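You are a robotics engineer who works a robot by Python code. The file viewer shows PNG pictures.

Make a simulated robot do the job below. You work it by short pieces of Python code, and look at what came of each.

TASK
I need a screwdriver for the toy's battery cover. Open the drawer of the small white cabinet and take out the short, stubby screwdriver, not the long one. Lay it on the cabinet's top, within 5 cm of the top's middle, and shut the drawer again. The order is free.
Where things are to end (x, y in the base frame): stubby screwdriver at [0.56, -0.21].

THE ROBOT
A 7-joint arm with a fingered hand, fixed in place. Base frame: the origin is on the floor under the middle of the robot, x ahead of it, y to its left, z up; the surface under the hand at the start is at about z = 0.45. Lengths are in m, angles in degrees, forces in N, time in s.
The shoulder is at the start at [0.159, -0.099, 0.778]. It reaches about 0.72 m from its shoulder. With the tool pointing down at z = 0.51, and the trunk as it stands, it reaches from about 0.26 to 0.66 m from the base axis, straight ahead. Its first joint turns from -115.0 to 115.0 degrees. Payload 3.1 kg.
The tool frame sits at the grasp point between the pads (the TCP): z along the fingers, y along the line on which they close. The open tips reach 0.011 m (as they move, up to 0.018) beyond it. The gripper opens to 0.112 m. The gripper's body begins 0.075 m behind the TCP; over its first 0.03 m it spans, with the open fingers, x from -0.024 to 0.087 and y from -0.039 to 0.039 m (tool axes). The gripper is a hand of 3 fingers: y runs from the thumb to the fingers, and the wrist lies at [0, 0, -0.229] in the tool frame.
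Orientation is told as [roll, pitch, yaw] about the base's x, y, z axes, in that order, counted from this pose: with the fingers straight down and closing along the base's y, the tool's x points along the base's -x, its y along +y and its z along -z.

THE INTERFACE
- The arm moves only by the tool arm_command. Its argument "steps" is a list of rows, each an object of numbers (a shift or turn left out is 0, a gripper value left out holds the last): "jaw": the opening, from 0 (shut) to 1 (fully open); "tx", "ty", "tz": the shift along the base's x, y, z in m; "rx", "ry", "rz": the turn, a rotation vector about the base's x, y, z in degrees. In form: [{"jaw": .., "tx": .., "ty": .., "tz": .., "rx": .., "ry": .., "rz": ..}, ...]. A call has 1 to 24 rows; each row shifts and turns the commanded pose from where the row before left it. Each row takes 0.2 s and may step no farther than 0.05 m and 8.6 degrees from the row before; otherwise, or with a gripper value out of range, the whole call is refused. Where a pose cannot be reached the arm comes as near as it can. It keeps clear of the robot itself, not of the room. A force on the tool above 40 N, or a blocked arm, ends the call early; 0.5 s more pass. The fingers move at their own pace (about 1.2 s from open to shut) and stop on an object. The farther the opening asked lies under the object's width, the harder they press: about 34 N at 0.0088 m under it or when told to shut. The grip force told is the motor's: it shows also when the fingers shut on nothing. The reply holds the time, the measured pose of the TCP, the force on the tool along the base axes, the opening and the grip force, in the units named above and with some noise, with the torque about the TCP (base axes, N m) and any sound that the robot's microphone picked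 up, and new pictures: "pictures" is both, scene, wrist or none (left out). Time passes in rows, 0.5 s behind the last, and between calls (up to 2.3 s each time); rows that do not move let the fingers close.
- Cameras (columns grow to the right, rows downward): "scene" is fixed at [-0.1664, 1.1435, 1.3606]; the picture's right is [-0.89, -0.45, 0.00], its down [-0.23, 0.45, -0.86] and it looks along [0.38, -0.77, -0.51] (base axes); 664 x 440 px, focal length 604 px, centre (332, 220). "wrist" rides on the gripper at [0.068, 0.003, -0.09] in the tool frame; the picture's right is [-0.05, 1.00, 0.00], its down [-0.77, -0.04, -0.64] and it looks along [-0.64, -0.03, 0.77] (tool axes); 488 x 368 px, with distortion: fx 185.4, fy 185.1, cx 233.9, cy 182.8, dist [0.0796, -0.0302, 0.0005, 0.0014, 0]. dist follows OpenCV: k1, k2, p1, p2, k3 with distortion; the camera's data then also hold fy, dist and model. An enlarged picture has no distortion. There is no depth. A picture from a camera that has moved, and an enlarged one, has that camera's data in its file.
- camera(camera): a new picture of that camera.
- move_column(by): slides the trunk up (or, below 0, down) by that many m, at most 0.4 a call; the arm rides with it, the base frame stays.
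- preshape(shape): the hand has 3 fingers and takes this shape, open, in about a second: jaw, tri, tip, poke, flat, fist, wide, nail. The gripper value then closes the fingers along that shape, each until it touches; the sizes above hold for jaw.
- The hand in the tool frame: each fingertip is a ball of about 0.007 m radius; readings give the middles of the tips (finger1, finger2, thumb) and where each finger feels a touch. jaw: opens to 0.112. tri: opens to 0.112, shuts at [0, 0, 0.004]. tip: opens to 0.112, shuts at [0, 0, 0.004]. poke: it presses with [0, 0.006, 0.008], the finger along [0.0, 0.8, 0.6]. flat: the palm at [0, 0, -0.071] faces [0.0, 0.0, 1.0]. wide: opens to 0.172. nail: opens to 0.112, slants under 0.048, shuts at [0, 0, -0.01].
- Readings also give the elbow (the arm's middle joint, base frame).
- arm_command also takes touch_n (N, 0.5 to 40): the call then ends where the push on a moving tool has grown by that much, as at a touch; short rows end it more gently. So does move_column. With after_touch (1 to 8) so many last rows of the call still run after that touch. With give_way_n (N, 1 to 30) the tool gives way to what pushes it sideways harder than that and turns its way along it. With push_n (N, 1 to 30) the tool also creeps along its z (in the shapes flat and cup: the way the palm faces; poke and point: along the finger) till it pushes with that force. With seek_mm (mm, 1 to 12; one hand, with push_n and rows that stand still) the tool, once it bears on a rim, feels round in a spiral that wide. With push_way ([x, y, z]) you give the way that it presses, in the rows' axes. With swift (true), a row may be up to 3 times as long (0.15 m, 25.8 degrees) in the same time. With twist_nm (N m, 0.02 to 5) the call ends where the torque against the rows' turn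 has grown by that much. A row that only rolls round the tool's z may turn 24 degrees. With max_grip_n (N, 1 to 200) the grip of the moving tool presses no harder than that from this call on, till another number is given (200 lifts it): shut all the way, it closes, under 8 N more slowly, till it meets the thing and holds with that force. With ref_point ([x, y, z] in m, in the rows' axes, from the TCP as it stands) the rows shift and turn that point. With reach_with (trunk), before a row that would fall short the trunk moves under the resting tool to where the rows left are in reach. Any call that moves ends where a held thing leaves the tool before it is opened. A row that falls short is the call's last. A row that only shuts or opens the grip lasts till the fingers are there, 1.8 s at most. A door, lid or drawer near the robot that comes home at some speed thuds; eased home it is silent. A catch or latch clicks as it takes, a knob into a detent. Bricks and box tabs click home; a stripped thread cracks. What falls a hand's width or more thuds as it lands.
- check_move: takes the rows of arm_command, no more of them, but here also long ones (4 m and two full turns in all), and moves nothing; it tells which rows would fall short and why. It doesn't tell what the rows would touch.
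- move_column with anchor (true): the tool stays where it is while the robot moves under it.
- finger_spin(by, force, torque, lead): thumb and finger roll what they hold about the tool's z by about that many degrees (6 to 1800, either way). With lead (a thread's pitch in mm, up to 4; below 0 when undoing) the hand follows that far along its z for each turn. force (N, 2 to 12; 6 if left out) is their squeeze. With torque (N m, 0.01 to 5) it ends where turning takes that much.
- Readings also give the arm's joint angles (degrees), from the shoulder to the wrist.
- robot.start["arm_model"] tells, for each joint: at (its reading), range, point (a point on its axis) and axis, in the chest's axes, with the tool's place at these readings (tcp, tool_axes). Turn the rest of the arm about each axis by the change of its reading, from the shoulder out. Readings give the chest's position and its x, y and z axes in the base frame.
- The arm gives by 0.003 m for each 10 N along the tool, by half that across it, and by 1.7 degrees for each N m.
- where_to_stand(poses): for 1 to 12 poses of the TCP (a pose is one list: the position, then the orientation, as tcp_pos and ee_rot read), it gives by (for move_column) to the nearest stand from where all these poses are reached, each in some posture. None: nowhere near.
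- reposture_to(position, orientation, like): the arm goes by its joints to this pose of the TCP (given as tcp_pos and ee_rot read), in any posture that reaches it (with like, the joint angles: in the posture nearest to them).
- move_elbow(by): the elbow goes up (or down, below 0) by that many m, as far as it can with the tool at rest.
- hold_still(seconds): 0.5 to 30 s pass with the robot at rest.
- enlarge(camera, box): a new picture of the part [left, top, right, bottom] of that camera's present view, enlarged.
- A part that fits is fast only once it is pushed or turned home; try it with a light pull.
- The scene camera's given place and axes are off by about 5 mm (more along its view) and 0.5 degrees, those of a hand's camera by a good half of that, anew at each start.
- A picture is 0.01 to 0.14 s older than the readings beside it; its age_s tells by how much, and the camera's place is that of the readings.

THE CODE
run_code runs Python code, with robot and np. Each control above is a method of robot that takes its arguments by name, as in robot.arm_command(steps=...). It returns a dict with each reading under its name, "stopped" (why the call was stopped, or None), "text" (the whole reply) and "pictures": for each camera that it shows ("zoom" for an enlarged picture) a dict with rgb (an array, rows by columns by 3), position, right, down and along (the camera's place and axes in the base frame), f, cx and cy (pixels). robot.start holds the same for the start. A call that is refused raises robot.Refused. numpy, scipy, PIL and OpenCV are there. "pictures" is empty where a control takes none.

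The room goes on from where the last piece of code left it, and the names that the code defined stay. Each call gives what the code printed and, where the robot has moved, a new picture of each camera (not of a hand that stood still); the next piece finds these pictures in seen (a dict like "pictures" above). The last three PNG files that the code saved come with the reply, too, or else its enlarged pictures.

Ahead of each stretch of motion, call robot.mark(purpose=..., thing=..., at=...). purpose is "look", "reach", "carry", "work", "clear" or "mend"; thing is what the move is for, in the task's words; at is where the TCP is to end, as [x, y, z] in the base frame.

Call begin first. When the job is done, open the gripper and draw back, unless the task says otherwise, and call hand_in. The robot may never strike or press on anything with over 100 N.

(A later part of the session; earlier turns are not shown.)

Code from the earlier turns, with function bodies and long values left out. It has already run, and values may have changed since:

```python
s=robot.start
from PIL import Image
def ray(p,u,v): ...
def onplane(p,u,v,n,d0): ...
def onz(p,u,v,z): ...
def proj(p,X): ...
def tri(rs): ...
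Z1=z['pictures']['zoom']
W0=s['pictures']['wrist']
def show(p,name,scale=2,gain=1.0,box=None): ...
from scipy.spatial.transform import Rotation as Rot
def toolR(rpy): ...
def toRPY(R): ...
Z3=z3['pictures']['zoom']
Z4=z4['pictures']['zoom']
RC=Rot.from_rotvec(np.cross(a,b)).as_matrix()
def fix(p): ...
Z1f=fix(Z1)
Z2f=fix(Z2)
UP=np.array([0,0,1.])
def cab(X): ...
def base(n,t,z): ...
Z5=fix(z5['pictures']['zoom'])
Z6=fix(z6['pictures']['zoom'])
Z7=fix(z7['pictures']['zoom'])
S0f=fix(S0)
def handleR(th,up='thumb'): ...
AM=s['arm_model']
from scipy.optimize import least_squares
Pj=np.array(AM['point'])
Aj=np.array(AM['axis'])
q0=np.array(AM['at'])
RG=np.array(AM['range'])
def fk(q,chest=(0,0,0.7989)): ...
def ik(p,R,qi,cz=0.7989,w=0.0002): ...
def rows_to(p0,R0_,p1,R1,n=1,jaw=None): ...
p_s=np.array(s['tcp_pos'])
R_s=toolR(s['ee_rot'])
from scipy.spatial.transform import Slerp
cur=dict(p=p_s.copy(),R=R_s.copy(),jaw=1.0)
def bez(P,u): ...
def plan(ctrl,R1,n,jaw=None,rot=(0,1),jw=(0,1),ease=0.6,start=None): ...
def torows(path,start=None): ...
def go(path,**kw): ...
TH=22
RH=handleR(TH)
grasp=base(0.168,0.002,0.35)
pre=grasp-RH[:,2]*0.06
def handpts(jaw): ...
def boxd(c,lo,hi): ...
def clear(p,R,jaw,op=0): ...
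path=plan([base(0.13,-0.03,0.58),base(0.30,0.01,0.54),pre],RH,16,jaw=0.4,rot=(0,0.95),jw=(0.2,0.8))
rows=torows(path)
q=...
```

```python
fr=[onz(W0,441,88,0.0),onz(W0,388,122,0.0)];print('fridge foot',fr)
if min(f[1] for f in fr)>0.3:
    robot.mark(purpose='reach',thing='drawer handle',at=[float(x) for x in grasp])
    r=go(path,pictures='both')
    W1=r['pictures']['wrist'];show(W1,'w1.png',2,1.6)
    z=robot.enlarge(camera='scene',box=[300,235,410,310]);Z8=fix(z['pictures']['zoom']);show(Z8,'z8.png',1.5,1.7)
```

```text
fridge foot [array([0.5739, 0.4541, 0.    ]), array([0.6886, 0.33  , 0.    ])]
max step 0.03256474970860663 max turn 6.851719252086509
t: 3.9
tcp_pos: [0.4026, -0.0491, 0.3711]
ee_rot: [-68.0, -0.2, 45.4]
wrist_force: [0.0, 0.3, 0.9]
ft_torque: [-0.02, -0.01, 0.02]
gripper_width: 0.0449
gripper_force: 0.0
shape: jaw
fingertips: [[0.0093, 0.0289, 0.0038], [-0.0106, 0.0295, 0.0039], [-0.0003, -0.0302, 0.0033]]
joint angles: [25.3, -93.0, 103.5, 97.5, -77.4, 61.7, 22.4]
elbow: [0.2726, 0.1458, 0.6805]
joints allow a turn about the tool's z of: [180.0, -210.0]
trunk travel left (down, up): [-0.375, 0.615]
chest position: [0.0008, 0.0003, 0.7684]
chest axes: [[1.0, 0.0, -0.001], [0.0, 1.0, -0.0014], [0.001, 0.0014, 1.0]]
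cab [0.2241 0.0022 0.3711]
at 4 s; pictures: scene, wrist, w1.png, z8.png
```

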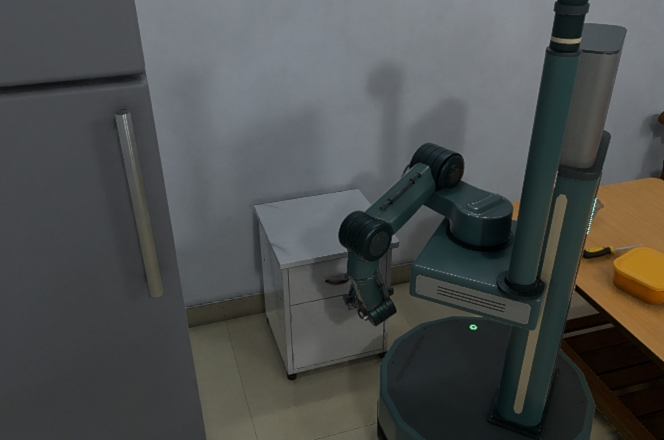

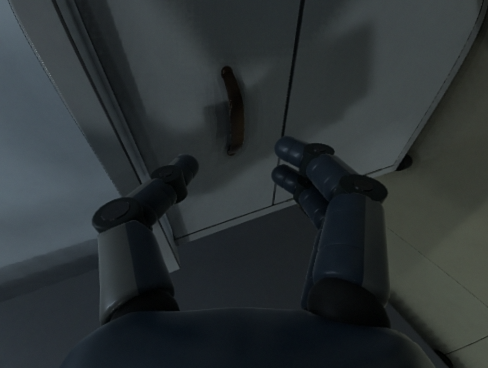

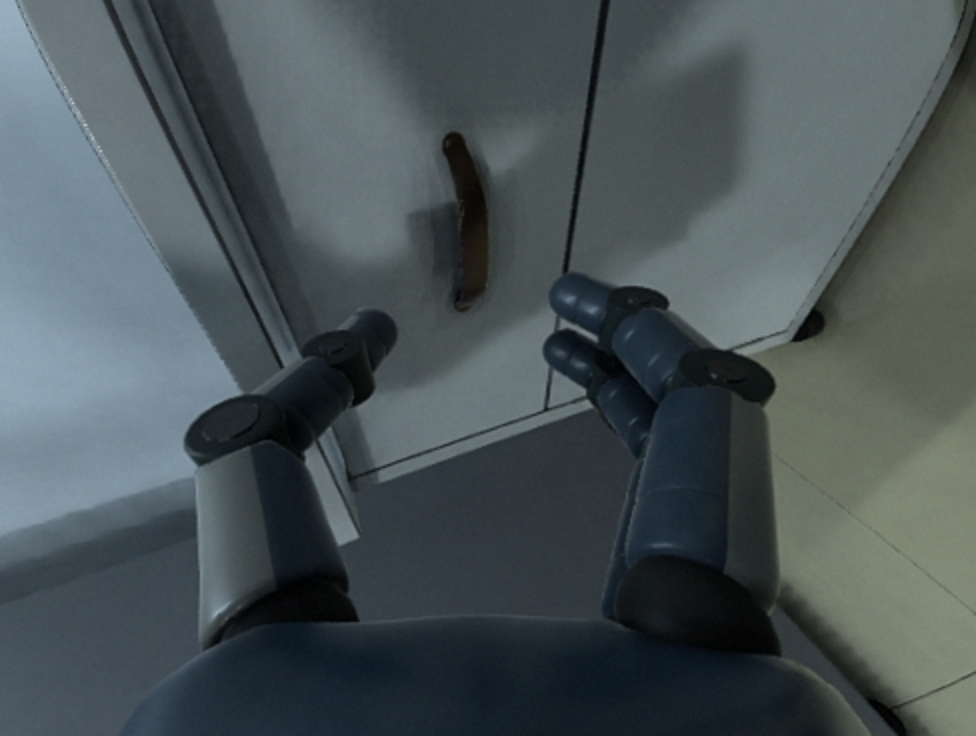

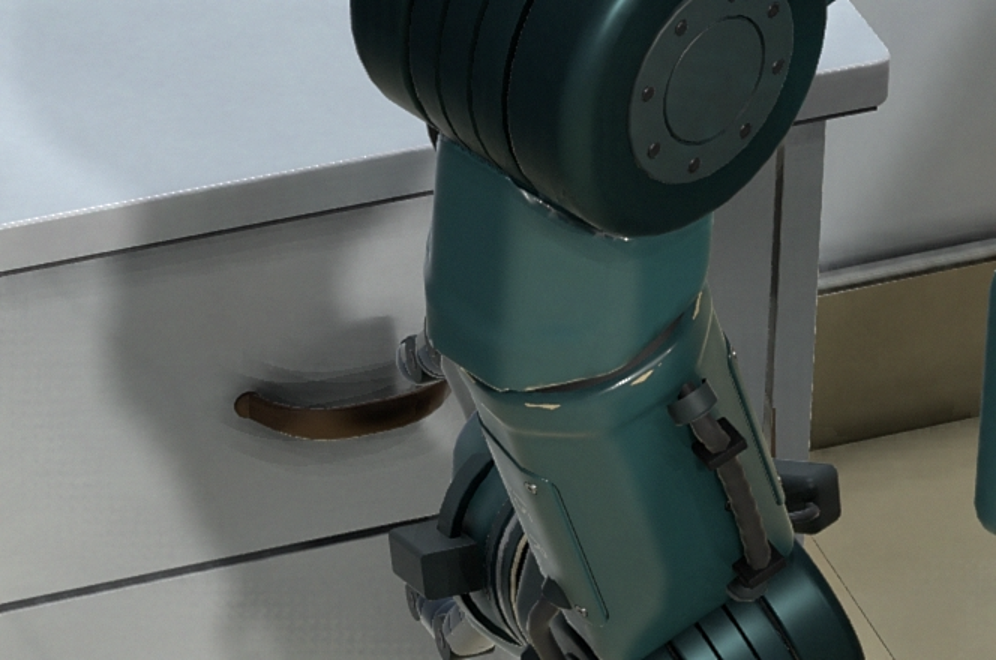

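```python
for a,b in [((223,182),(231,151.5)),((363,153),(226.5,71)),((10,326),(273.5,205))]:
    X,e=tri([ray(Z2f,*a),ray(W1,*b)]);print(cab(X),e)
X,e=tri([ray(Z1f,222,189),ray(W1,170,272)]);print('topFL',cab(X),e)
X,e=tri([ray(Z1f,223,198),ray(W1,179.5,268.5)]);print('topFLlow',cab(X),e)
for f in r['fingertips']:
    X=np.array(r['tcp_pos'])+toolR(r['ee_rot'])@np.array(f);print(proj(W1,X)*2)
z=robot.enlarge(camera='wrist',box=[160,50,320,200]);Z9=z['pictures']['zoom'];show(Z9,'z9.png',2,2.5)
for f in r['fingertips']:
    X=np.array(r['tcp_pos'])+toolR(r['ee_rot'])@np.array(f);print(proj(Z9,X)*2)
for n in (0.15,0.16,0.17,0.18): print(n,proj(Z9,base(n,0.002,0.35))*2)
```

```text
[0.1401 0.0355 0.3427] [0.0001339799665068541, 0.0001339799665067575]
[ 0.1357 -0.038   0.3403] [5.0861121271921135e-05, 5.086112127186322e-05]
[0.1416 0.1445 0.2815] [0.0016011896779317546, 0.0016011896779316642]
topFL [0.1661 0.1723 0.4462] [0.0005829879982568336, 0.0005829879982567806]
topFLlow [0.1676 0.1717 0.4335] [0.00025398339188471077, 0.00025398339188457595]
[566.6101 316.9708]
[560.7654 368.8736]
[372.3305 351.7103]
[708.1649 533.8812]
[693.84   665.2705]
[216.5897 621.7145]
0.15 [414.9896 369.8447]
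0.16 [434.6013 390.2697]
0.17 [456.023  412.5797]
0.18 [479.5174 437.0484]
at 4 s; pictures: z9.png
```

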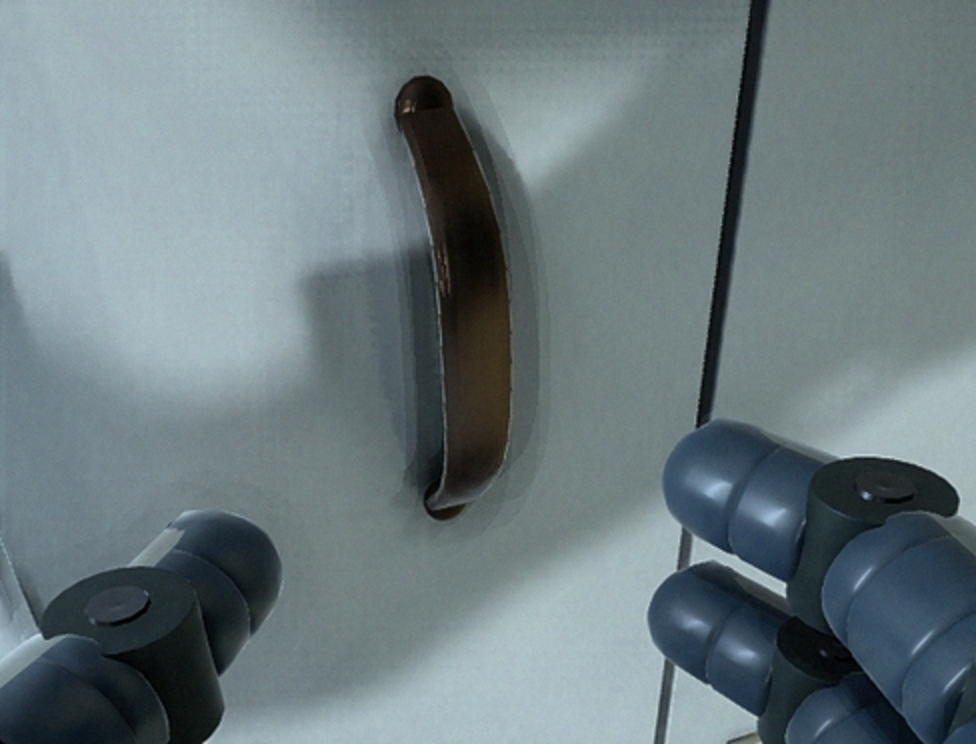

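```python
r1=r
za=robot.enlarge(camera='wrist',box=[140,180,300,300])['pictures']['zoom'];show(za,'za.png',2,2.5)
zb=robot.enlarge(camera='wrist',box=[340,110,450,200])['pictures']['zoom'];show(zb,'zb.png',2,2.5)
show(Z4,'z4.png',2,2.0)
```

```text
at 4 s; pictures: za.png, zb.png, z4.png
```

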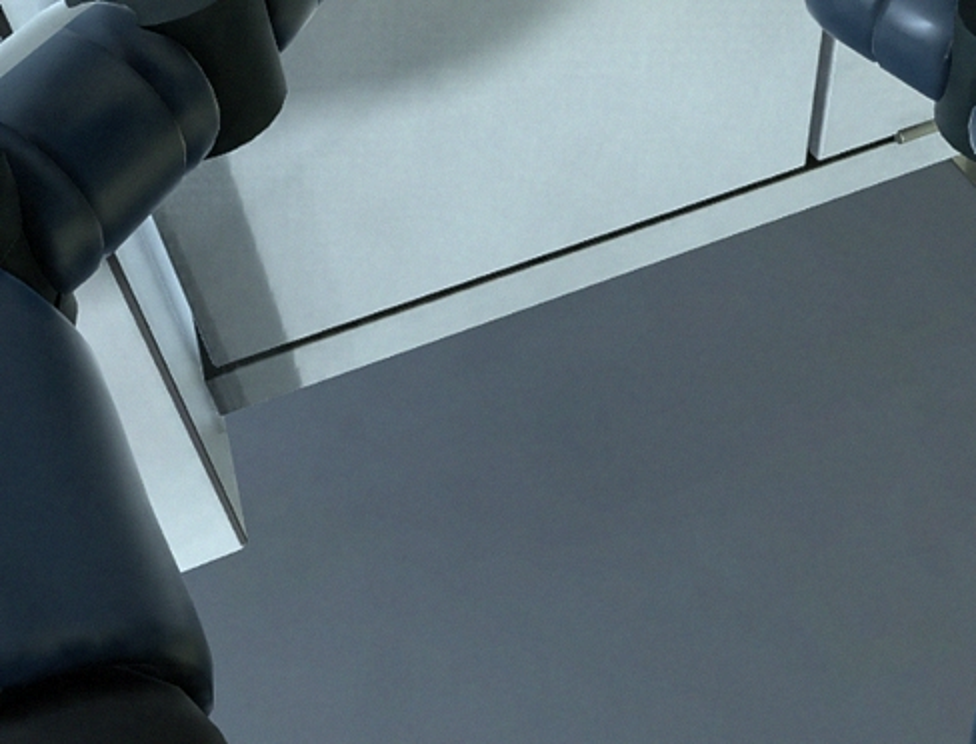

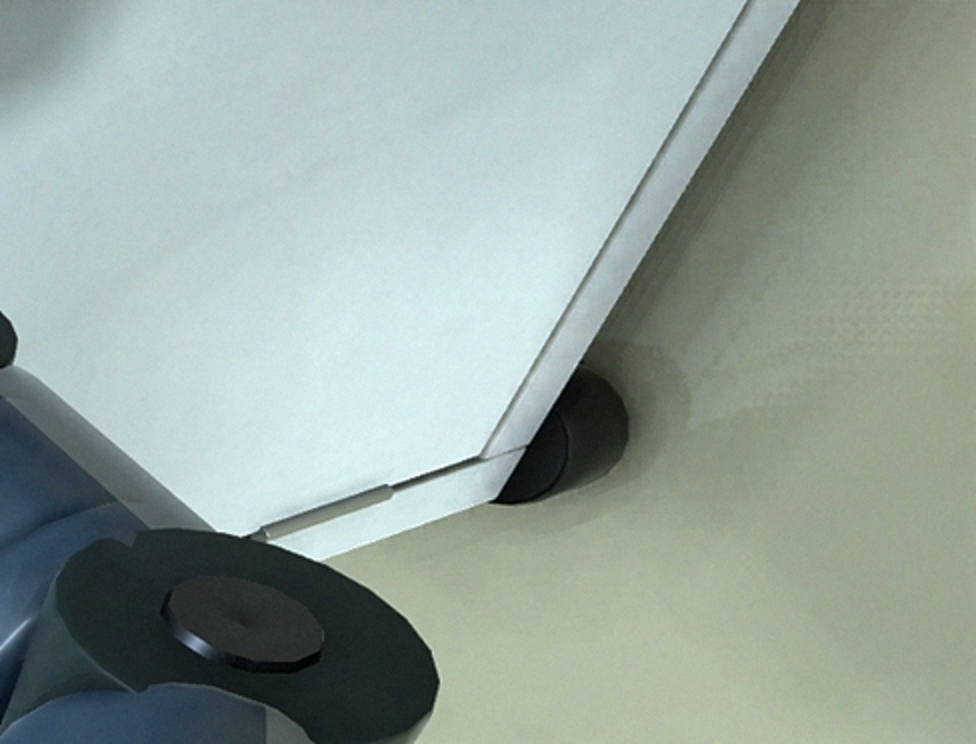

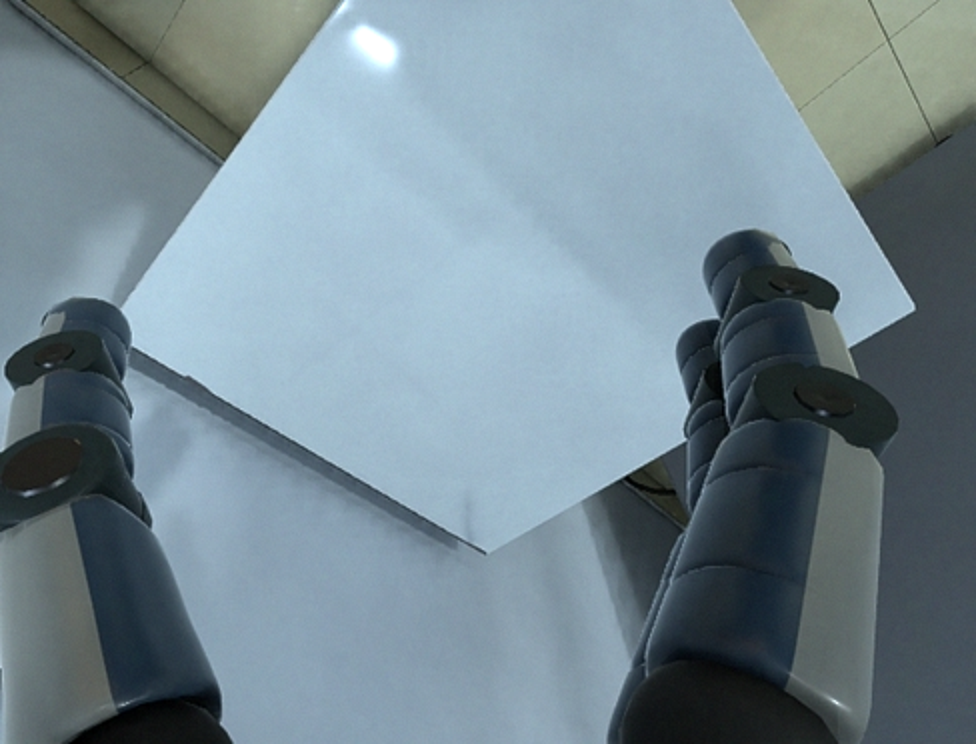

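```python
def raw(p):
    q=dict(p)
    for k in ('right','down','along'): q[k]=RC.T@np.array(p[k])
    return q
Z5r,Z6r,Z7r=raw(Z5),raw(Z6),raw(Z7)
def cs(p,x):
    q=dict(p);Rr=Rot.from_rotvec(x[3:6]).as_matrix()
    for k in ('right','down','along'): q[k]=Rr@np.array(p[k])
    q['position']=np.array(p['position'])+x[:3];return q
def cw(p,x):
    B=np.column_stack([p['right'],p['down'],p['along']])
    q=dict(p);B2=B@Rot.from_rotvec(x[3:6]).as_matrix()
    q['right'],q['down'],q['along']=B2.T
    q['position']=np.array(p['position'])+B@x[:3];return q
names=['cx','cy','yaw','a','b','H','tt','nf','dw','dz','ps','pz','bw','bz','tipz']
g0=np.array([0.56,-0.21,135.3,0.17,0.172,0.45,0.016,0.145,0.145,0.29,0.036,0.345,0.16,0.03,0])
def model(g):
    d=dict(zip(names,g));a=np.radians(d['yaw']);n=np.array([np.cos(a),np.sin(a),0]);t=np.array([np.sin(a),-np.cos(a),0]);c=np.array([d['cx'],d['cy'],0])
    B=lambda x,y,z_:c+x*n+y*t+z_*UP
    return dict(FL=B(d['a'],d['b'],d['H']),FR=B(d['a'],-d['b'],d['H']),BL=B(-d['a'],d['b'],d['H']),BR=B(-d['a'],-d['b'],d['H']),
      FLlow=B(d['a'],d['b'],d['H']-d['tt']),dBL=B(d['nf'],d['dw'],d['dz']),dBR=B(d['nf'],-d['dw'],d['dz']),pL=B(d['nf']+.001,d['ps'],d['pz']),pR=B(d['nf']+.001,-d['ps'],d['pz']),
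      bBL=B(d['nf'],d['bw'],d['bz']),bBR=B(d['nf'],-d['bw'],d['bz']))
OS=[(Z6r,'FL',(396/1.5,195/1.5),1),(Z7r,'FR',(697/1.5,167/1.5),1),(Z1,'BL',(169.7,70.7),1),(Z1,'BR',(378.5,37.3),1),(Z6r,'FLlow',(400/1.5,250/1.5),1),
 (Z6r,'dBL',(500/1.5,610/1.5),1),(Z7r,'dBR',(549/1.5,619/1.5),1),(Z5r,'pL',(204/1.5,353/1.5),1),(Z5r,'pR',(761/1.5,241/1.5),1),(Z1,'bBL',(239,409),1),(Z1,'bBR',(436.5,362),1.5)]
OW=[(Z4,'BR',(51.2,165.7),1),(Z4,'BL',(243.5,276.5),1),(Z4,'FL',(458,155),1),(za,'FL',(90.5,286.5),1),(za,'FLlow',(123.5,273),1),(za,'dBL',(403,82),1),(zb,'bBL',(247,251),1),(Z9,'pR',(212,52),1),(Z9,'pL',(223,250),1)]
def tips(r,dz=0): return [np.array(r['tcp_pos'])+toolR(r['ee_rot'])@(np.array(f)+[0,0,dz]) for f in r['fingertips']]
def res(x,pr=False):
    xs,xw,g=x[:6],x[6:12],x[12:];M=model(g);out=[]
    for p,k,uv,w in OS:
        e=(proj(cs(p,xs),M[k])-uv)/p['f']/(0.0007*w);out+=list(e)
        if pr:print('S',k,e)
    for p,k,uv,w in OW:
        e=(proj(cw(p,xw),M[k])-uv)/p['f']/(0.004*w);out+=list(e)
        if pr:print('W',k,e)
    for X,uv in zip(tips(s,g[-1]),[(279,367),(237.5,359),(372,252)]):
        e=(proj(cs(Z3,xs),X)-uv)/Z3['f']/0.001;out+=list(e)
        if pr:print('St',e)
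    for X,uv in zip(tips(r1,g[-1]),[(361,239),(349,306),(111,283.5)]):
        e=(proj(cw(Z9,xw),X)-uv)/Z9['f']/0.012;out+=list(e)
        if pr:print('Wt',e)
    out+=list(xs[:3]/0.005)+list(xs[3:]/np.radians(.5))+list(xw[:3]/0.003)+list(xw[3:]/np.radians(.3))
    out+=[(g[0]-.56)/.003,(g[1]+.21)/.003,(g[5]-.45)/.004,g[-1]/0.003]
    return np.array(out)
sol=least_squares(res,np.r_[np.zeros(12),g0],x_scale=np.r_[np.ones(12)*.01,.01,.01,1,np.ones(12)*.01])
res(sol.x,True);sd=np.sqrt(np.diag(np.linalg.inv(sol.jac.T@sol.jac)))
XS,XW,G=sol.x[:6],sol.x[6:12],sol.x[12:]
print(XS,XW);[print(n,round(v,4),round(e,4)) for n,v,e in zip(names,G,sd[12:])]
M=model(G);print(cab(M['pL']),cab(M['pR']))
```

```text
S FL [-0.8078  0.4217]
S FR [0.6769 0.9828]
S BL [-0.1186 -0.356 ]
S BR [-0.2218 -0.1827]
S FLlow [-0.995  -0.8916]
S dBL [0.2713 0.4257]
S dBR [ 0.1019 -0.5903]
S pL [ 0.474  -0.1506]
S pR [ 1.0736 -0.1371]
S bBL [-0.289  -0.1267]
S bBR [ 0.3173 -0.0193]
W BR [ 1.6385 -0.1333]
W BL [-0.5938  0.3539]
W FL [-0.4796 -0.647 ]
W FL [-1.4078  0.3198]
W FLlow [ 0.6065 -0.1832]
W dBL [ 0.1149 -0.014 ]
W bBL [-0.0333 -0.6353]
W pR [-0.0543  0.126 ]
W pL [ 0.2042 -0.2109]
St [0.0102 0.1161]
St [-0.3156  0.0263]
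St [-0.3441  0.7013]
Wt [-0.1791  0.3201]
Wt [0.5183 0.7901]
Wt [-0.3091  0.5516]
[ 0.0017  0.0047  0.0008  0.0037 -0.0087  0.0057] [-0.0007  0.004   0.0043  0.0008 -0.0001 -0.0025]
cx 0.5618 0.001
cy -0.2087 0.0007
yaw 134.7243 0.1928
a 0.1707 0.0009
b 0.173 0.0007
H 0.4478 0.0009
tt 0.0157 0.001
nf 0.1456 0.0013
dw 0.1447 0.0009
dz 0.2844 0.0014
ps 0.0358 0.0005
pz 0.3448 0.001
bw 0.1628 0.0011
bz 0.022 0.0022
tipz 0.0028 0.0012
[0.1449 0.0381 0.3448] [ 0.1456 -0.0336  0.3448]
at 4 s; pictures: none, as the robot has not moved
```

```python
ang=np.radians(G[2]);N=np.array([np.cos(ang),np.sin(ang),0]);T=np.array([np.sin(ang),-np.cos(ang),0]);C0=np.array([G[0],G[1],0])
CS=lambda p:cs(p,XS);CW=lambda p:cw(p,XW)
from PIL import ImageDraw
def draw(p,pts,name,scale=2,gain=2.0,lines=()):
    im=Image.fromarray(np.clip(p['rgb'].astype(float)*gain,0,255).astype(np.uint8));im=im.resize((int(im.width*scale),int(im.height*scale)),Image.BICUBIC)
    d=ImageDraw.Draw(im)
    for X,c in pts:
        u,v=proj(p,X)*scale;d.ellipse([u-2,v-2,u+2,v+2],fill=c)
    for L,c in lines:
        d.line([tuple(proj(p,X)*scale) for X in L],fill=c)
    im.save(name)
pts=[(base(n,0,0.3448+dz),c) for n,c in [(0.1456,'white'),(0.16,'red'),(0.165,'yellow'),(0.17,'lime'),(0.175,'cyan')] for dz in(-0.006,0.006)]
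draw(CW(Z9),pts,'a.png',2,2.5);draw(CS(Z5r),pts,'b.png',1.5,2)
```

```text
at 4 s; pictures: a.png, b.png
```

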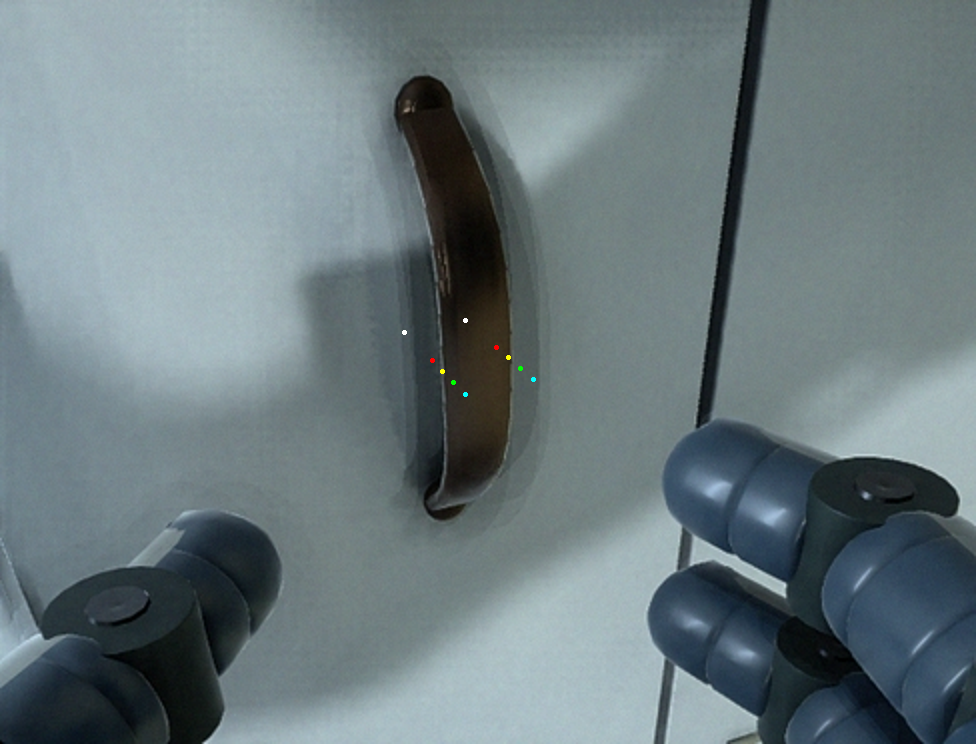

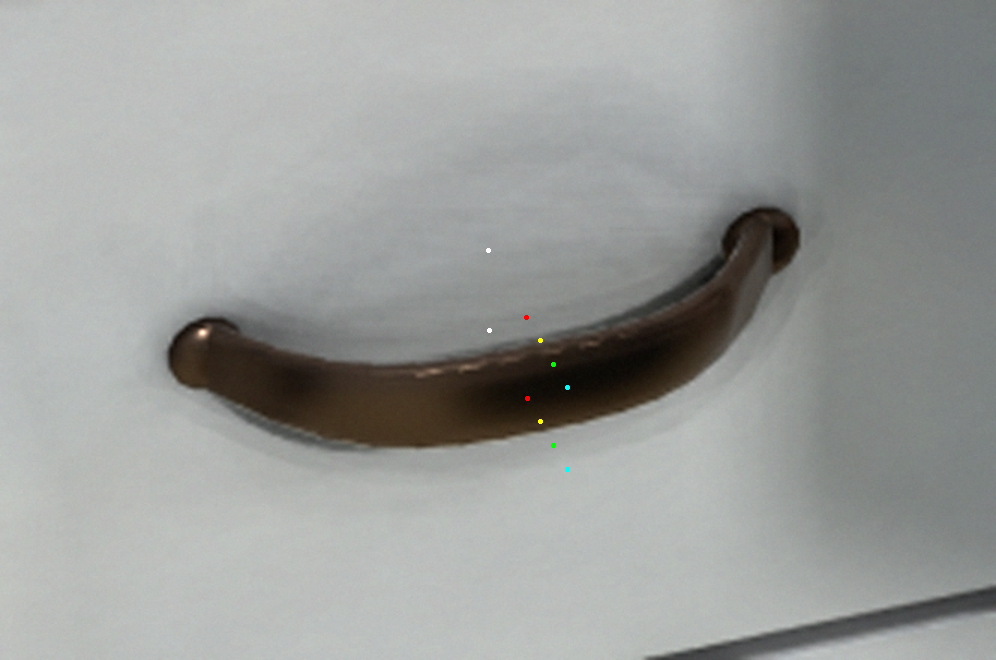

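```python
RH=handleR(12)
grasp=base(0.164,0.0,0.3455)
path=plan([grasp-RH[:,2]*0.03,grasp],RH,7,jaw=0.28,rot=(0,0.7),jw=(0,0.6),ease=0.9)
rows=torows(path)
chk=robot.check_move(steps=rows+rows_to(grasp,RH,grasp+N*0.24,RH,8))['text'];print(chk)
if chk.startswith('every'):
    robot.mark(purpose='reach',thing='drawer handle',at=[float(x) for x in grasp])
    r=go(path)
    if r['stopped'] is None and np.linalg.norm(r['wrist_force'])<8:
        r=robot.arm_command(steps=[{'jaw':0.0}],pictures='wrist');cur['jaw']=0.0;print(r['text']);print(cab(r['tcp_pos']))
    z=robot.enlarge(camera='wrist',box=[160,90,320,240]);show(z['pictures']['zoom'],'a.png',2,2.5)
```

```text
max step 0.013795133915481563 max turn 2.924608624404439
every row is in reach
fingertips at the last pose, as now bent (base frame): [[0.268, 0.073, 0.316], [0.283, 0.087, 0.316], [0.283, 0.072, 0.374]]
max step 0.013795133915481563 max turn 2.924608624404439
t: 5.9
tcp_pos: [0.4468, -0.0916, 0.3443]
ee_rot: [-78.0, 0.3, 44.9]
wrist_force: [0.5, 0.5, 0.6]
ft_torque: [0.0, -0.01, 0.01]
gripper_width: 0.0309
gripper_force: 0.1
shape: jaw
fingertips: [[0.0097, 0.0229, 0.0034], [-0.0104, 0.0231, 0.0037], [0.0003, -0.0223, 0.0038]]
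joint angles: [26.6, -78.1, 119.9, 73.8, -86.4, 76.8, 13.8]
elbow: [0.2996, 0.0817, 0.6204]
joints allow a turn about the tool's z of: [190.0, -190.0]
trunk travel left (down, up): [-0.346, 0.644]
chest position: [0.0009, 0.0, 0.7684]
chest axes: [[1.0, 0.0, -0.0012], [0.0, 1.0, -0.0011], [0.0012, 0.0011, 1.0]]
cab [0.1641 0.0007 0.3443]
t: 7.6
tcp_pos: [0.4474, -0.0907, 0.347]
ee_rot: [-77.9, 0.2, 44.9]
wrist_force: [1.1, -2.3, 3.7]
mean force: [0.61, -0.56, 0.84]
ft_torque: [0.14, 0.12, -0.01]
gripper_width: 0.0041
gripper_force: 33.9
shape: jaw
fingertips: [[0.0107, 0.0023, 0.0007], [-0.0101, 0.0025, 0.0], [-0.0005, 0.0, -0.0007]]
touch: [-, -, [0.0005, -0.0017, -0.0059]]
joint angles: [26.8, -78.2, 119.7, 74.1, -86.5, 76.7, 13.9]
elbow: [0.301, 0.0822, 0.6235]
joints allow a turn about the tool's z of: [190.0, -190.0]
trunk travel left (down, up): [-0.346, 0.644]
chest position: [0.0007, 0.0, 0.7685]
chest axes: [[1.0, -0.0001, -0.0009], [0.0001, 1.0, -0.001], [0.0009, 0.001, 1.0]]
[0.1643 0.0017 0.347 ]
at 8 s; pictures: scene, wrist, a.png
```

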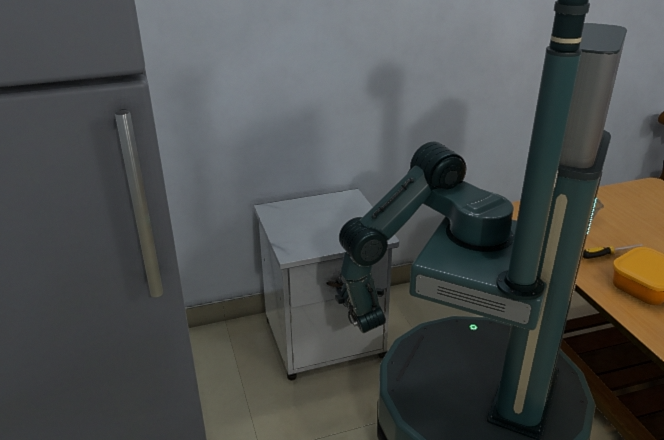

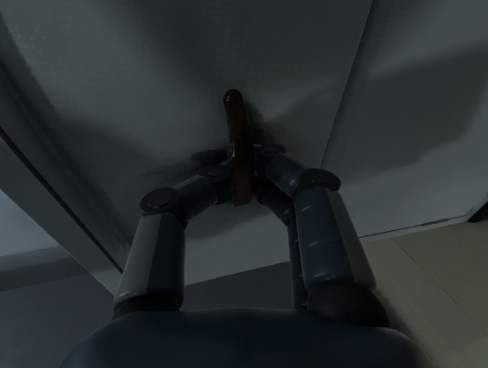

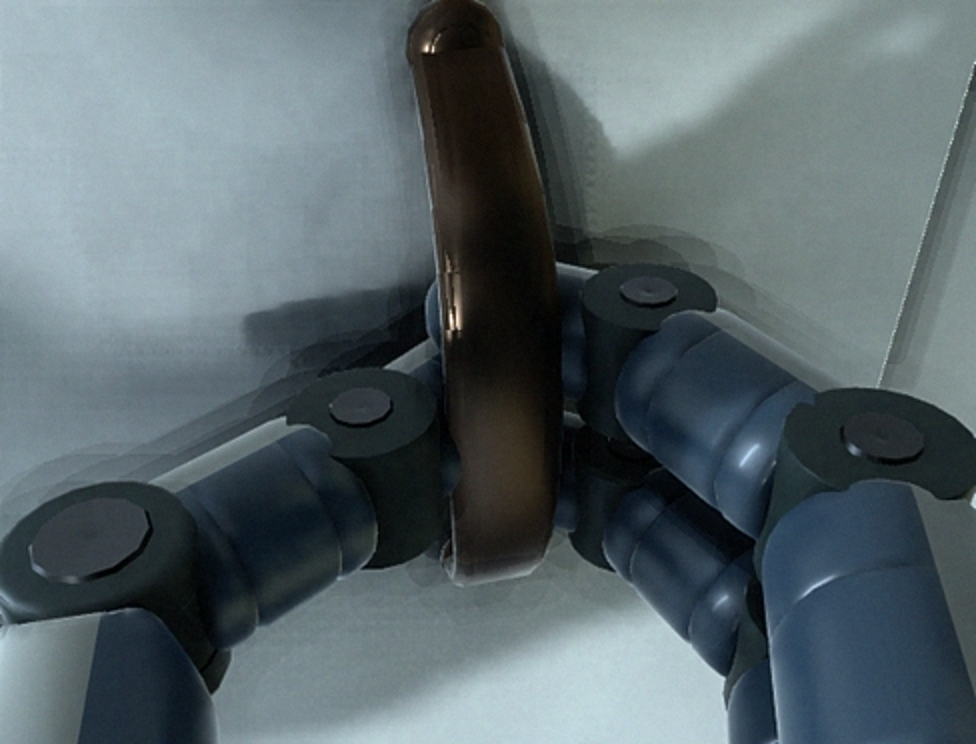

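```python
robot.mark(purpose='work',thing='drawer',at=[float(x) for x in grasp+N*0.21])
path=plan([grasp+N*0.14],RH,12,ease=0.7)
r=go(path,pictures='both')
Wp=r['pictures']['wrist']
z=robot.enlarge(camera='scene',box=[270,225,420,345]);show(z['pictures']['zoom'],'a.png',1.5,1.8)
```

```text
max step 0.01563657407407412 max turn 1.5649123730675893e-14
t: 11.0
tcp_pos: [0.348, 0.0066, 0.3463]
ee_rot: [-78.1, 0.2, 44.9]
wrist_force: [4.1, 0.1, 7.8]
ft_torque: [0.1, 0.04, -0.01]
gripper_width: 0.0028
gripper_force: 33.8
shape: jaw
fingertips: [[0.0107, 0.0023, 0.0007], [-0.0101, 0.0025, 0.0], [-0.0005, 0.0, -0.0007]]
touch: [[0.0078, 0.0037, -0.0015], [-0.0079, 0.0038, -0.0014], [-0.0003, -0.0012, -0.005]]
joint angles: [-26.6, -60.9, 125.1, 81.4, -55.2, 61.2, 21.9]
elbow: [0.1938, 0.2363, 0.6083]
joints allow a turn about the tool's z of: [30.0, -200.0]
trunk travel left (down, up): [-0.354, 0.636]
chest position: [-0.0, 0.0028, 0.7758]
chest axes: [[1.0, 0.0, -0.0004], [0.0, 1.0, -0.0025], [0.0004, 0.0025, 1.0]]
cab [ 0.3034 -0.0004  0.3463]
at 11 s; pictures: scene, wrist, a.png
```

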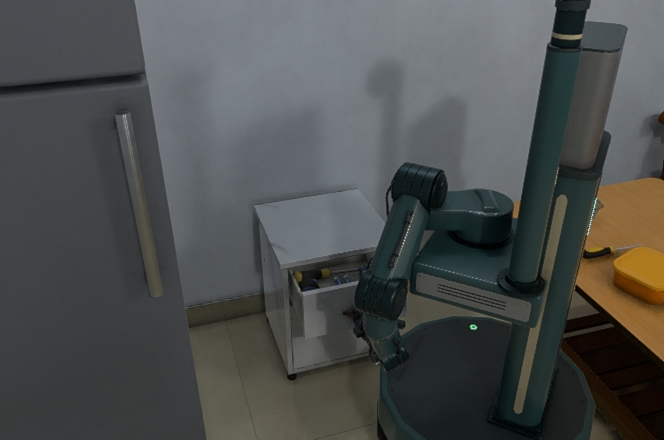

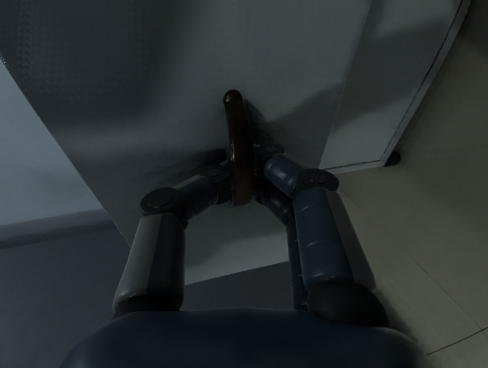

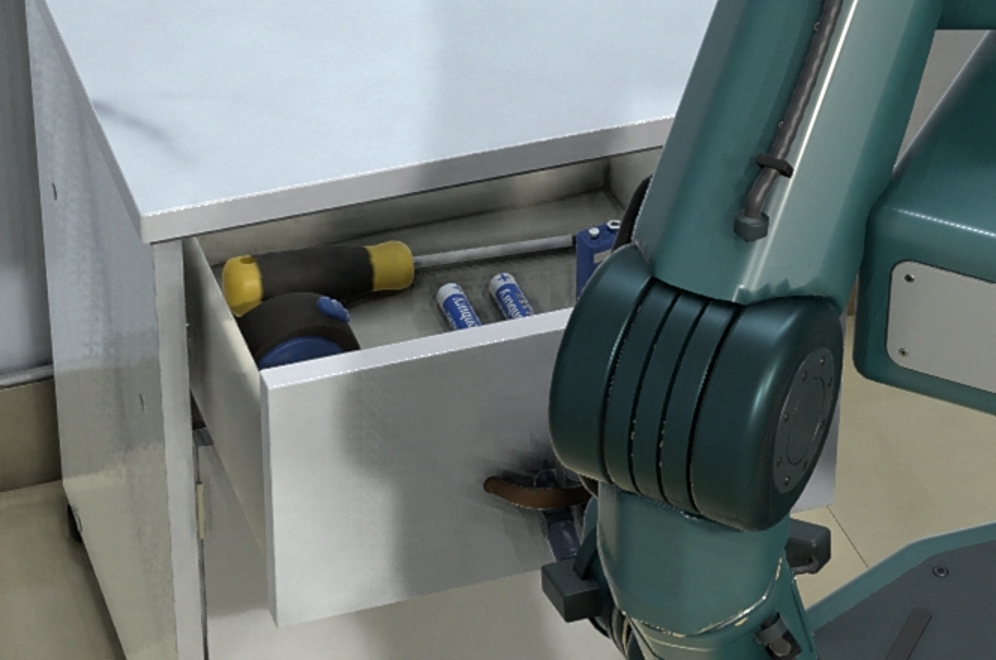

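```python
Zd=CS(z['pictures']['zoom'])
for zz in (0.29,0.30,0.31,0.32):
    print(zz,'backcorner',cab(onz(Zd,608/1.5,190/1.5,zz)),'long',cab(onz(Zd,230/1.5,285/1.5,zz+.015)),'AA',cab(onz(Zd,450/1.5,292/1.5,zz+.007)))
print('front TL',cab(onplane(Zd,270/1.5,388/1.5,T,C0@T+0.1447)),cab(onplane(Zd,261/1.5,371/1.5,T,C0@T+0.1447)),'BL',cab(onplane(Zd,279/1.5,626/1.5,T,C0@T+0.1447)))
print('side top',cab(onplane(Zd,197/1.5,238/1.5,T,C0@T+0.132)),cab(onplane(Zd,258/1.5,368/1.5,T,C0@T+0.132)))
print(robot.check_move(steps=rows_to(cur['p'],RH,cur['p']+N*0.09,RH,9))['text'])
```

```text
0.29 backcorner [ 0.0054 -0.1338  0.29  ] long [0.046  0.0998 0.305 ] AA [ 0.0797 -0.0144  0.297 ]
0.3 backcorner [ 0.0192 -0.1285  0.3   ] long [0.0596 0.103  0.315 ] AA [ 0.0928 -0.0101  0.307 ]
0.31 backcorner [ 0.0329 -0.1231  0.31  ] long [0.0731 0.1062 0.325 ] AA [ 0.1059 -0.0059  0.317 ]
0.32 backcorner [ 0.0466 -0.1178  0.32  ] long [0.0866 0.1094 0.335 ] AA [ 0.119  -0.0016  0.327 ]
front TL [0.3041 0.1447 0.4346] [0.2885 0.1447 0.433 ] BL [0.3023 0.1447 0.2913]
side top [0.1143 0.132  0.3885] [0.2315 0.132  0.3905]
every row is in reach
fingertips at the last pose, as now bent (base frame): [[0.277, 0.064, 0.344], [0.291, 0.079, 0.344], [0.283, 0.072, 0.345]]
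at 11 s; pictures: scene, wrist
```

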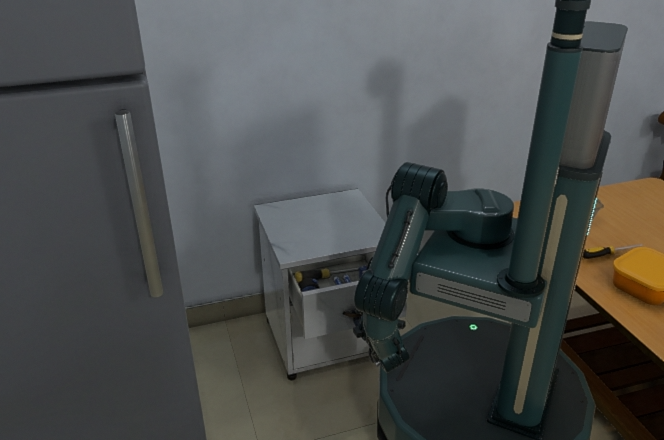

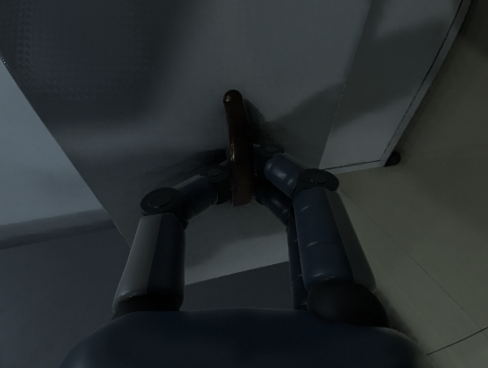

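```python
path=plan([cur['p']+N*0.07],RH,7,ease=0.0)
r=go(path,touch_n=7,pictures='both')
z=robot.enlarge(camera='scene',box=[270,225,420,345]);show(z['pictures']['zoom'],'a.png',1.5,1.8)
```

```text
max step 0.010000000000000037 max turn 2.3854160110976368e-15
t: 14.2
tcp_pos: [0.2979, 0.0553, 0.3448]
ee_rot: [-78.1, 0.2, 44.9]
wrist_force: [1.2, -2.5, 5.6]
ft_torque: [0.07, 0.08, 0.0]
gripper_width: 0.0028
gripper_force: 33.6
shape: jaw
fingertips: [[0.0107, 0.0023, 0.0007], [-0.0101, 0.0025, 0.0], [-0.0005, 0.0, -0.0007]]
touch: [[0.0078, 0.0026, -0.001], [-0.0084, 0.0028, -0.0011], [-0.0006, -0.0009, -0.0056]]
joint angles: [-42.1, -58.6, 123.6, 78.7, -39.4, 60.0, 14.1]
elbow: [0.1297, 0.2688, 0.613]
joints allow a turn about the tool's z of: [130.0, -200.0]
trunk travel left (down, up): [-0.354, 0.636]
chest position: [-0.0004, 0.0029, 0.7757]
chest axes: [[1.0, -0.0001, 0.0002], [0.0001, 1.0, -0.0026], [-0.0002, 0.0026, 1.0]]
cab [ 0.3732 -0.0017  0.3448]
at 14 s; pictures: scene, wrist, a.png
```

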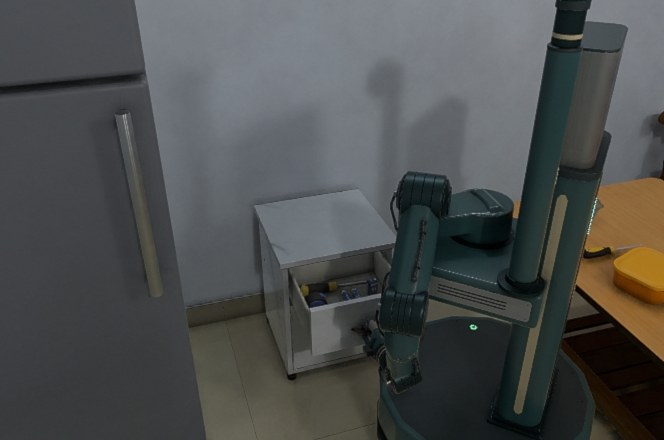

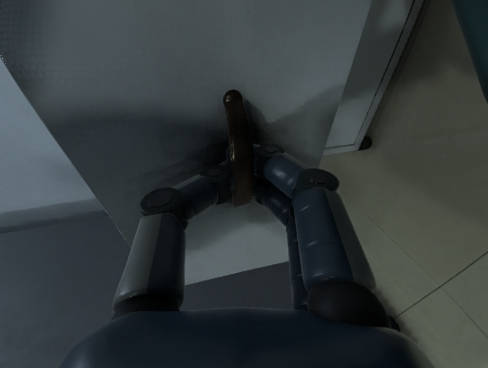

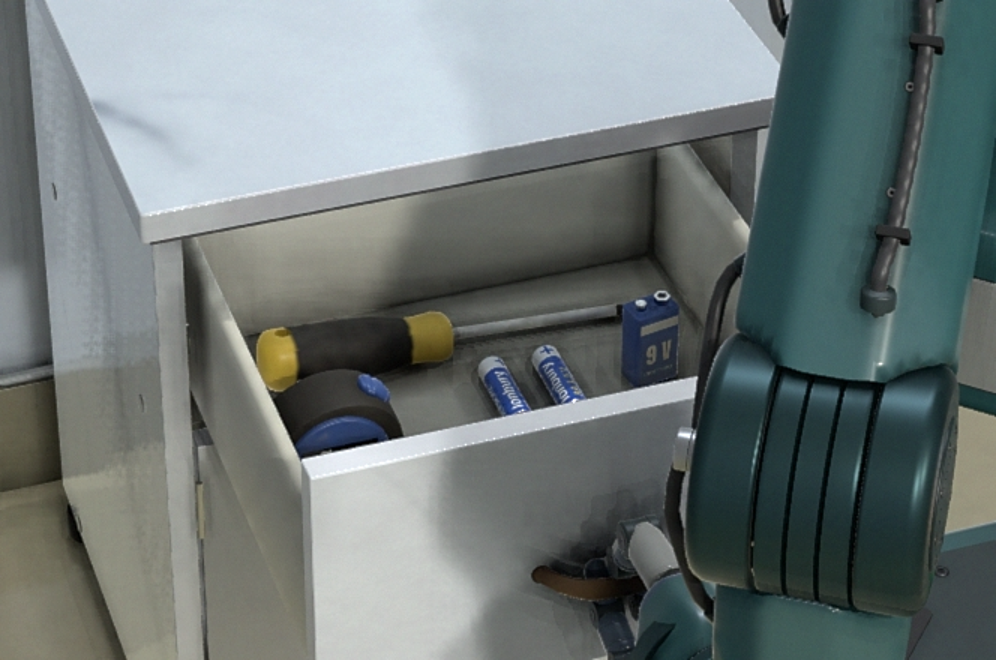

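```python
OP=0.217
def clear(p,R,jaw,op=OP):
    d=9
    for h in handpts(jaw):
        c=cab(p+R@h)
        d=min(d,boxd(c,[-.171,-.173,.432],[.171,.173,.448]),boxd(c,[-.17,-.163,0],[.146,.163,.448]))
        d=min(d,boxd(c,[.1296+op,-.145,.284],[.1456+op,.145,.428]),boxd(c,[.1,.12,.29],[.14+op,.135,.395]),boxd(c,[.1,-.135,.29],[.14+op,-.12,.395]))
    return d
def sim(path,q,cz,jaw=None):
    for p,R,j in path:
        q,e1,e2=ik(p,R,q,cz);_,_,pts=fk(q,(0,0,cz))
        print(cab(p),np.round(q),round(e1,3),round(e2,1),'clr',round(clear(p,R,j if j is not None else jaw),3),'wr',pts[5])
st=dict(cur);st['jaw']=0.35
RV=handleR(90)
path=plan([base(0.47,0.0,0.345),base(0.45,0.04,0.56),base(0.28,-0.03,0.53)],RV,20,jaw=0.45,rot=(0.15,1),jw=(0.4,0.9),start=st)
print(robot.check_move(steps=torows(path))['text'])
sim(path,np.array(r['joint angles']),0.7757)
```

```text
max step 0.021205982982171835 max turn 5.959943008345212
would fall short: row 10, 11, 12, 13, 14, 15, 16, 17, 18, 19, 20 (row 10: the arm would meet the robot's body; short by 0.021 m and 6.0 degrees; another posture of the arm reaches the last pose; with reach_with the robot looks for a place from which the rows are in reach)
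fingertips at the last pose, as now bent (base frame): [[0.335, -0.036, 0.53], [0.349, -0.022, 0.53], [0.342, -0.03, 0.531]]
[0.382  0.0001 0.346 ] [-44. -58. 124.  77. -38.  61.  13.] 0.0 0.0 clr 0.0 wr [0.1357 0.2217 0.3936]
[0.3923 0.0005 0.3484] [-45. -58. 123.  78. -36.  61.  12.] 0.0 0.0 clr 0.005 wr [0.1287 0.2294 0.3959]
[0.4039 0.0015 0.3541] [-47. -58. 121.  79. -34.  61.  11.] 0.0 0.0 clr 0.016 wr [0.1213 0.2383 0.4017]
[0.4149 0.0031 0.3641] [-46. -59. 115.  85. -34.  58.  12.] 0.0 0.0 clr 0.026 wr [0.1161 0.2458 0.4206]
[0.4237 0.0051 0.3782] [-45. -62. 108.  94. -34.  53.  13.] 0.0 0.0 clr 0.034 wr [0.1138 0.251  0.4469]
[0.4293 0.0073 0.3955] [-42. -64. 100. 103. -36.  48.  15.] 0.0 0.0 clr 0.037 wr [0.1151 0.2528 0.4788]
[0.4314 0.0092 0.4147] [-39. -68.  92. 113. -38.  43.  17.] 0.0 0.0 clr 0.039 wr [0.1201 0.2505 0.5146]
[0.4299 0.0107 0.4349] [-34. -72.  83. 122. -42.  38.  19.] 0.0 0.0 clr 0.044 wr [0.1289 0.2437 0.5525]
[0.4247 0.0114 0.4552] [-28. -76.  73. 131. -47.  34.  22.] 0.0 0.0 clr 0.052 wr [0.1415 0.232  0.5909]
[0.4161 0.011  0.4745] [-21. -81.  64. 139. -53.  31.  25.] 0.0 0.0 clr 0.063 wr [0.1575 0.2153 0.628 ]
[0.4042 0.0094 0.492 ] [-12. -84.  54. 146. -59.  28.  26.] 0.0 0.0 clr 0.062 wr [0.1765 0.1938 0.662 ]
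[0.3895 0.0065 0.5067] [  4. -94.  44. 147. -58.  29.  17.] 0.0 0.0 clr 0.063 wr [0.1977 0.1683 0.6916]
[0.3731 0.0024 0.5179] [  19. -100.   37.  147.  -59.   28.    6.] 0.0 0.0 clr 0.065 wr [0.2203 0.1397 0.7157]
[ 0.3559 -0.0025  0.5256] [  30. -101.   31.  147.  -61.   25.   -4.] 0.0 0.0 clr 0.069 wr [0.2431 0.1096 0.7339]
[ 0.3391 -0.0078  0.5302] [ 39. -99.  28. 147. -61.  21. -15.] 0.0 0.0 clr 0.073 wr [0.2654 0.0795 0.7465]
[ 0.3233 -0.0133  0.5324] [ 44. -93.  25. 147. -58.  16. -29.] 0.0 0.0 clr 0.078 wr [0.2861 0.0507 0.7544]
[ 0.3092 -0.0185  0.5329] [ 46. -86.  24. 147. -49.  12. -47.] 0.0 0.0 clr 0.081 wr [0.3048 0.0245 0.7585]
[ 0.2971 -0.0231  0.5323] [ 47. -78.  24. 147. -33.  10. -70.] 0.0 0.0 clr 0.083 wr [0.3208 0.0017 0.7599]
[ 0.2873 -0.027   0.5312] [ 45. -71.  24. 147. -14.   9. -96.] 0.0 0.0 clr 0.086 wr [ 0.3338 -0.0168  0.7596]
[ 0.28 -0.03  0.53] [  48.  -69.   25.  144.    0.   11. -114.] 0.0 0.0 clr 0.088 wr [ 0.3434 -0.0307  0.7587]
at 14 s; pictures: scene, wrist
```

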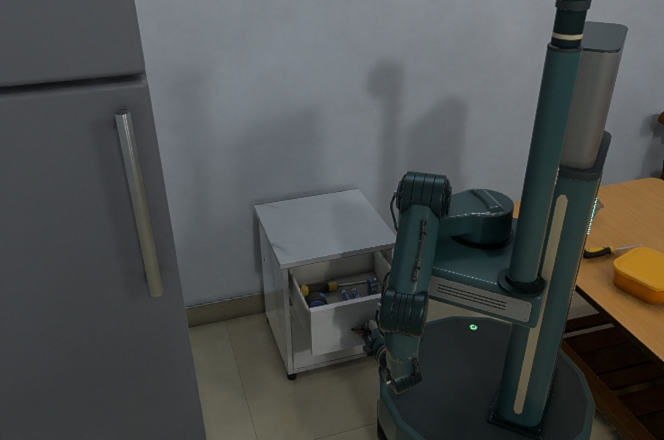

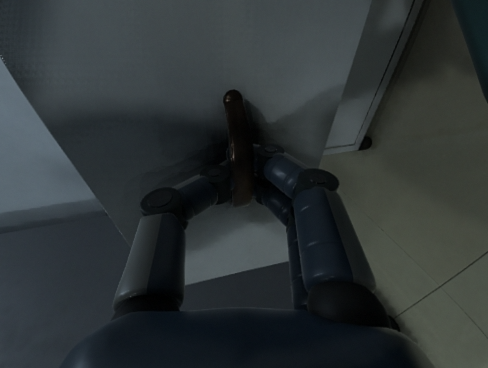

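```python
def yawR(yaw,th=90):
    return Rot.from_euler('z',yaw,degrees=True).as_matrix()@handleR(th)
cands={}
for name,ctrl,R1,rot in [
 ('A',[base(0.47,0.0,0.345),base(0.44,0.12,0.54),base(0.27,0.0,0.50)],RV,(0.15,1)),
 ('B',[base(0.47,0.0,0.345),base(0.44,0.12,0.54),base(0.27,0.0,0.50)],handleR(75),(0.15,1)),
 ('C',[base(0.47,0.0,0.345),base(0.44,0.08,0.54),base(0.27,-0.02,0.50)],handleR(75),(0.3,1)),
 ('D',[base(0.47,0.0,0.345),base(0.44,0.08,0.54),base(0.27,-0.02,0.50)],RV,(0.3,1)),
 ('E',[base(0.47,0.0,0.345),base(0.44,0.16,0.54),base(0.27,-0.02,0.50)],RV,(0.1,0.9)),
 ('F',[base(0.47,0.0,0.345),base(0.44,0.06,0.52),base(0.27,-0.02,0.49)],RV,(0.05,0.8)),
 ]:
    path=plan(ctrl,R1,20,jaw=0.45,rot=rot,jw=(0.4,0.9),start=st);cands[name]=path
    print(name,robot.check_move(steps=torows(path))['text'].split('\n')[0],'clr',min(clear(p,R,j) for p,R,j in path[3:]))
```

```text
max step 0.0211416629485503 max turn 5.959943008345212
A every row is in reach clr 0.02559603217485623
max step 0.0211416629485503 max turn 4.813800122124973
B every row is in reach clr 0.025821503956935332
max step 0.020586168994180296 max turn 5.822448979591843
C every row is in reach clr 0.026525092373564818
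max step 0.020586168994180296 max turn 7.208746355685128
D every row is in reach clr 0.026525092373564818
max step 0.0224841507831923 max turn 6.314648437500008
E every row is in reach clr 0.024927961617486727
max step 0.01958714450583644 max turn 6.753066666666663
F would fall short: row 8, 9, 10, 11, 12, 13, 14, 15, 16, 17, 18, 19, 20 (row 8: the arm would meet the robot's body; short by 0.007 m and 3.0 degrees; another posture of the arm reaches the last pose; with reach_with the robot looks for a place from which the rows are in reach) clr 0.020418701516709103
at 14 s; pictures: scene, wrist
```

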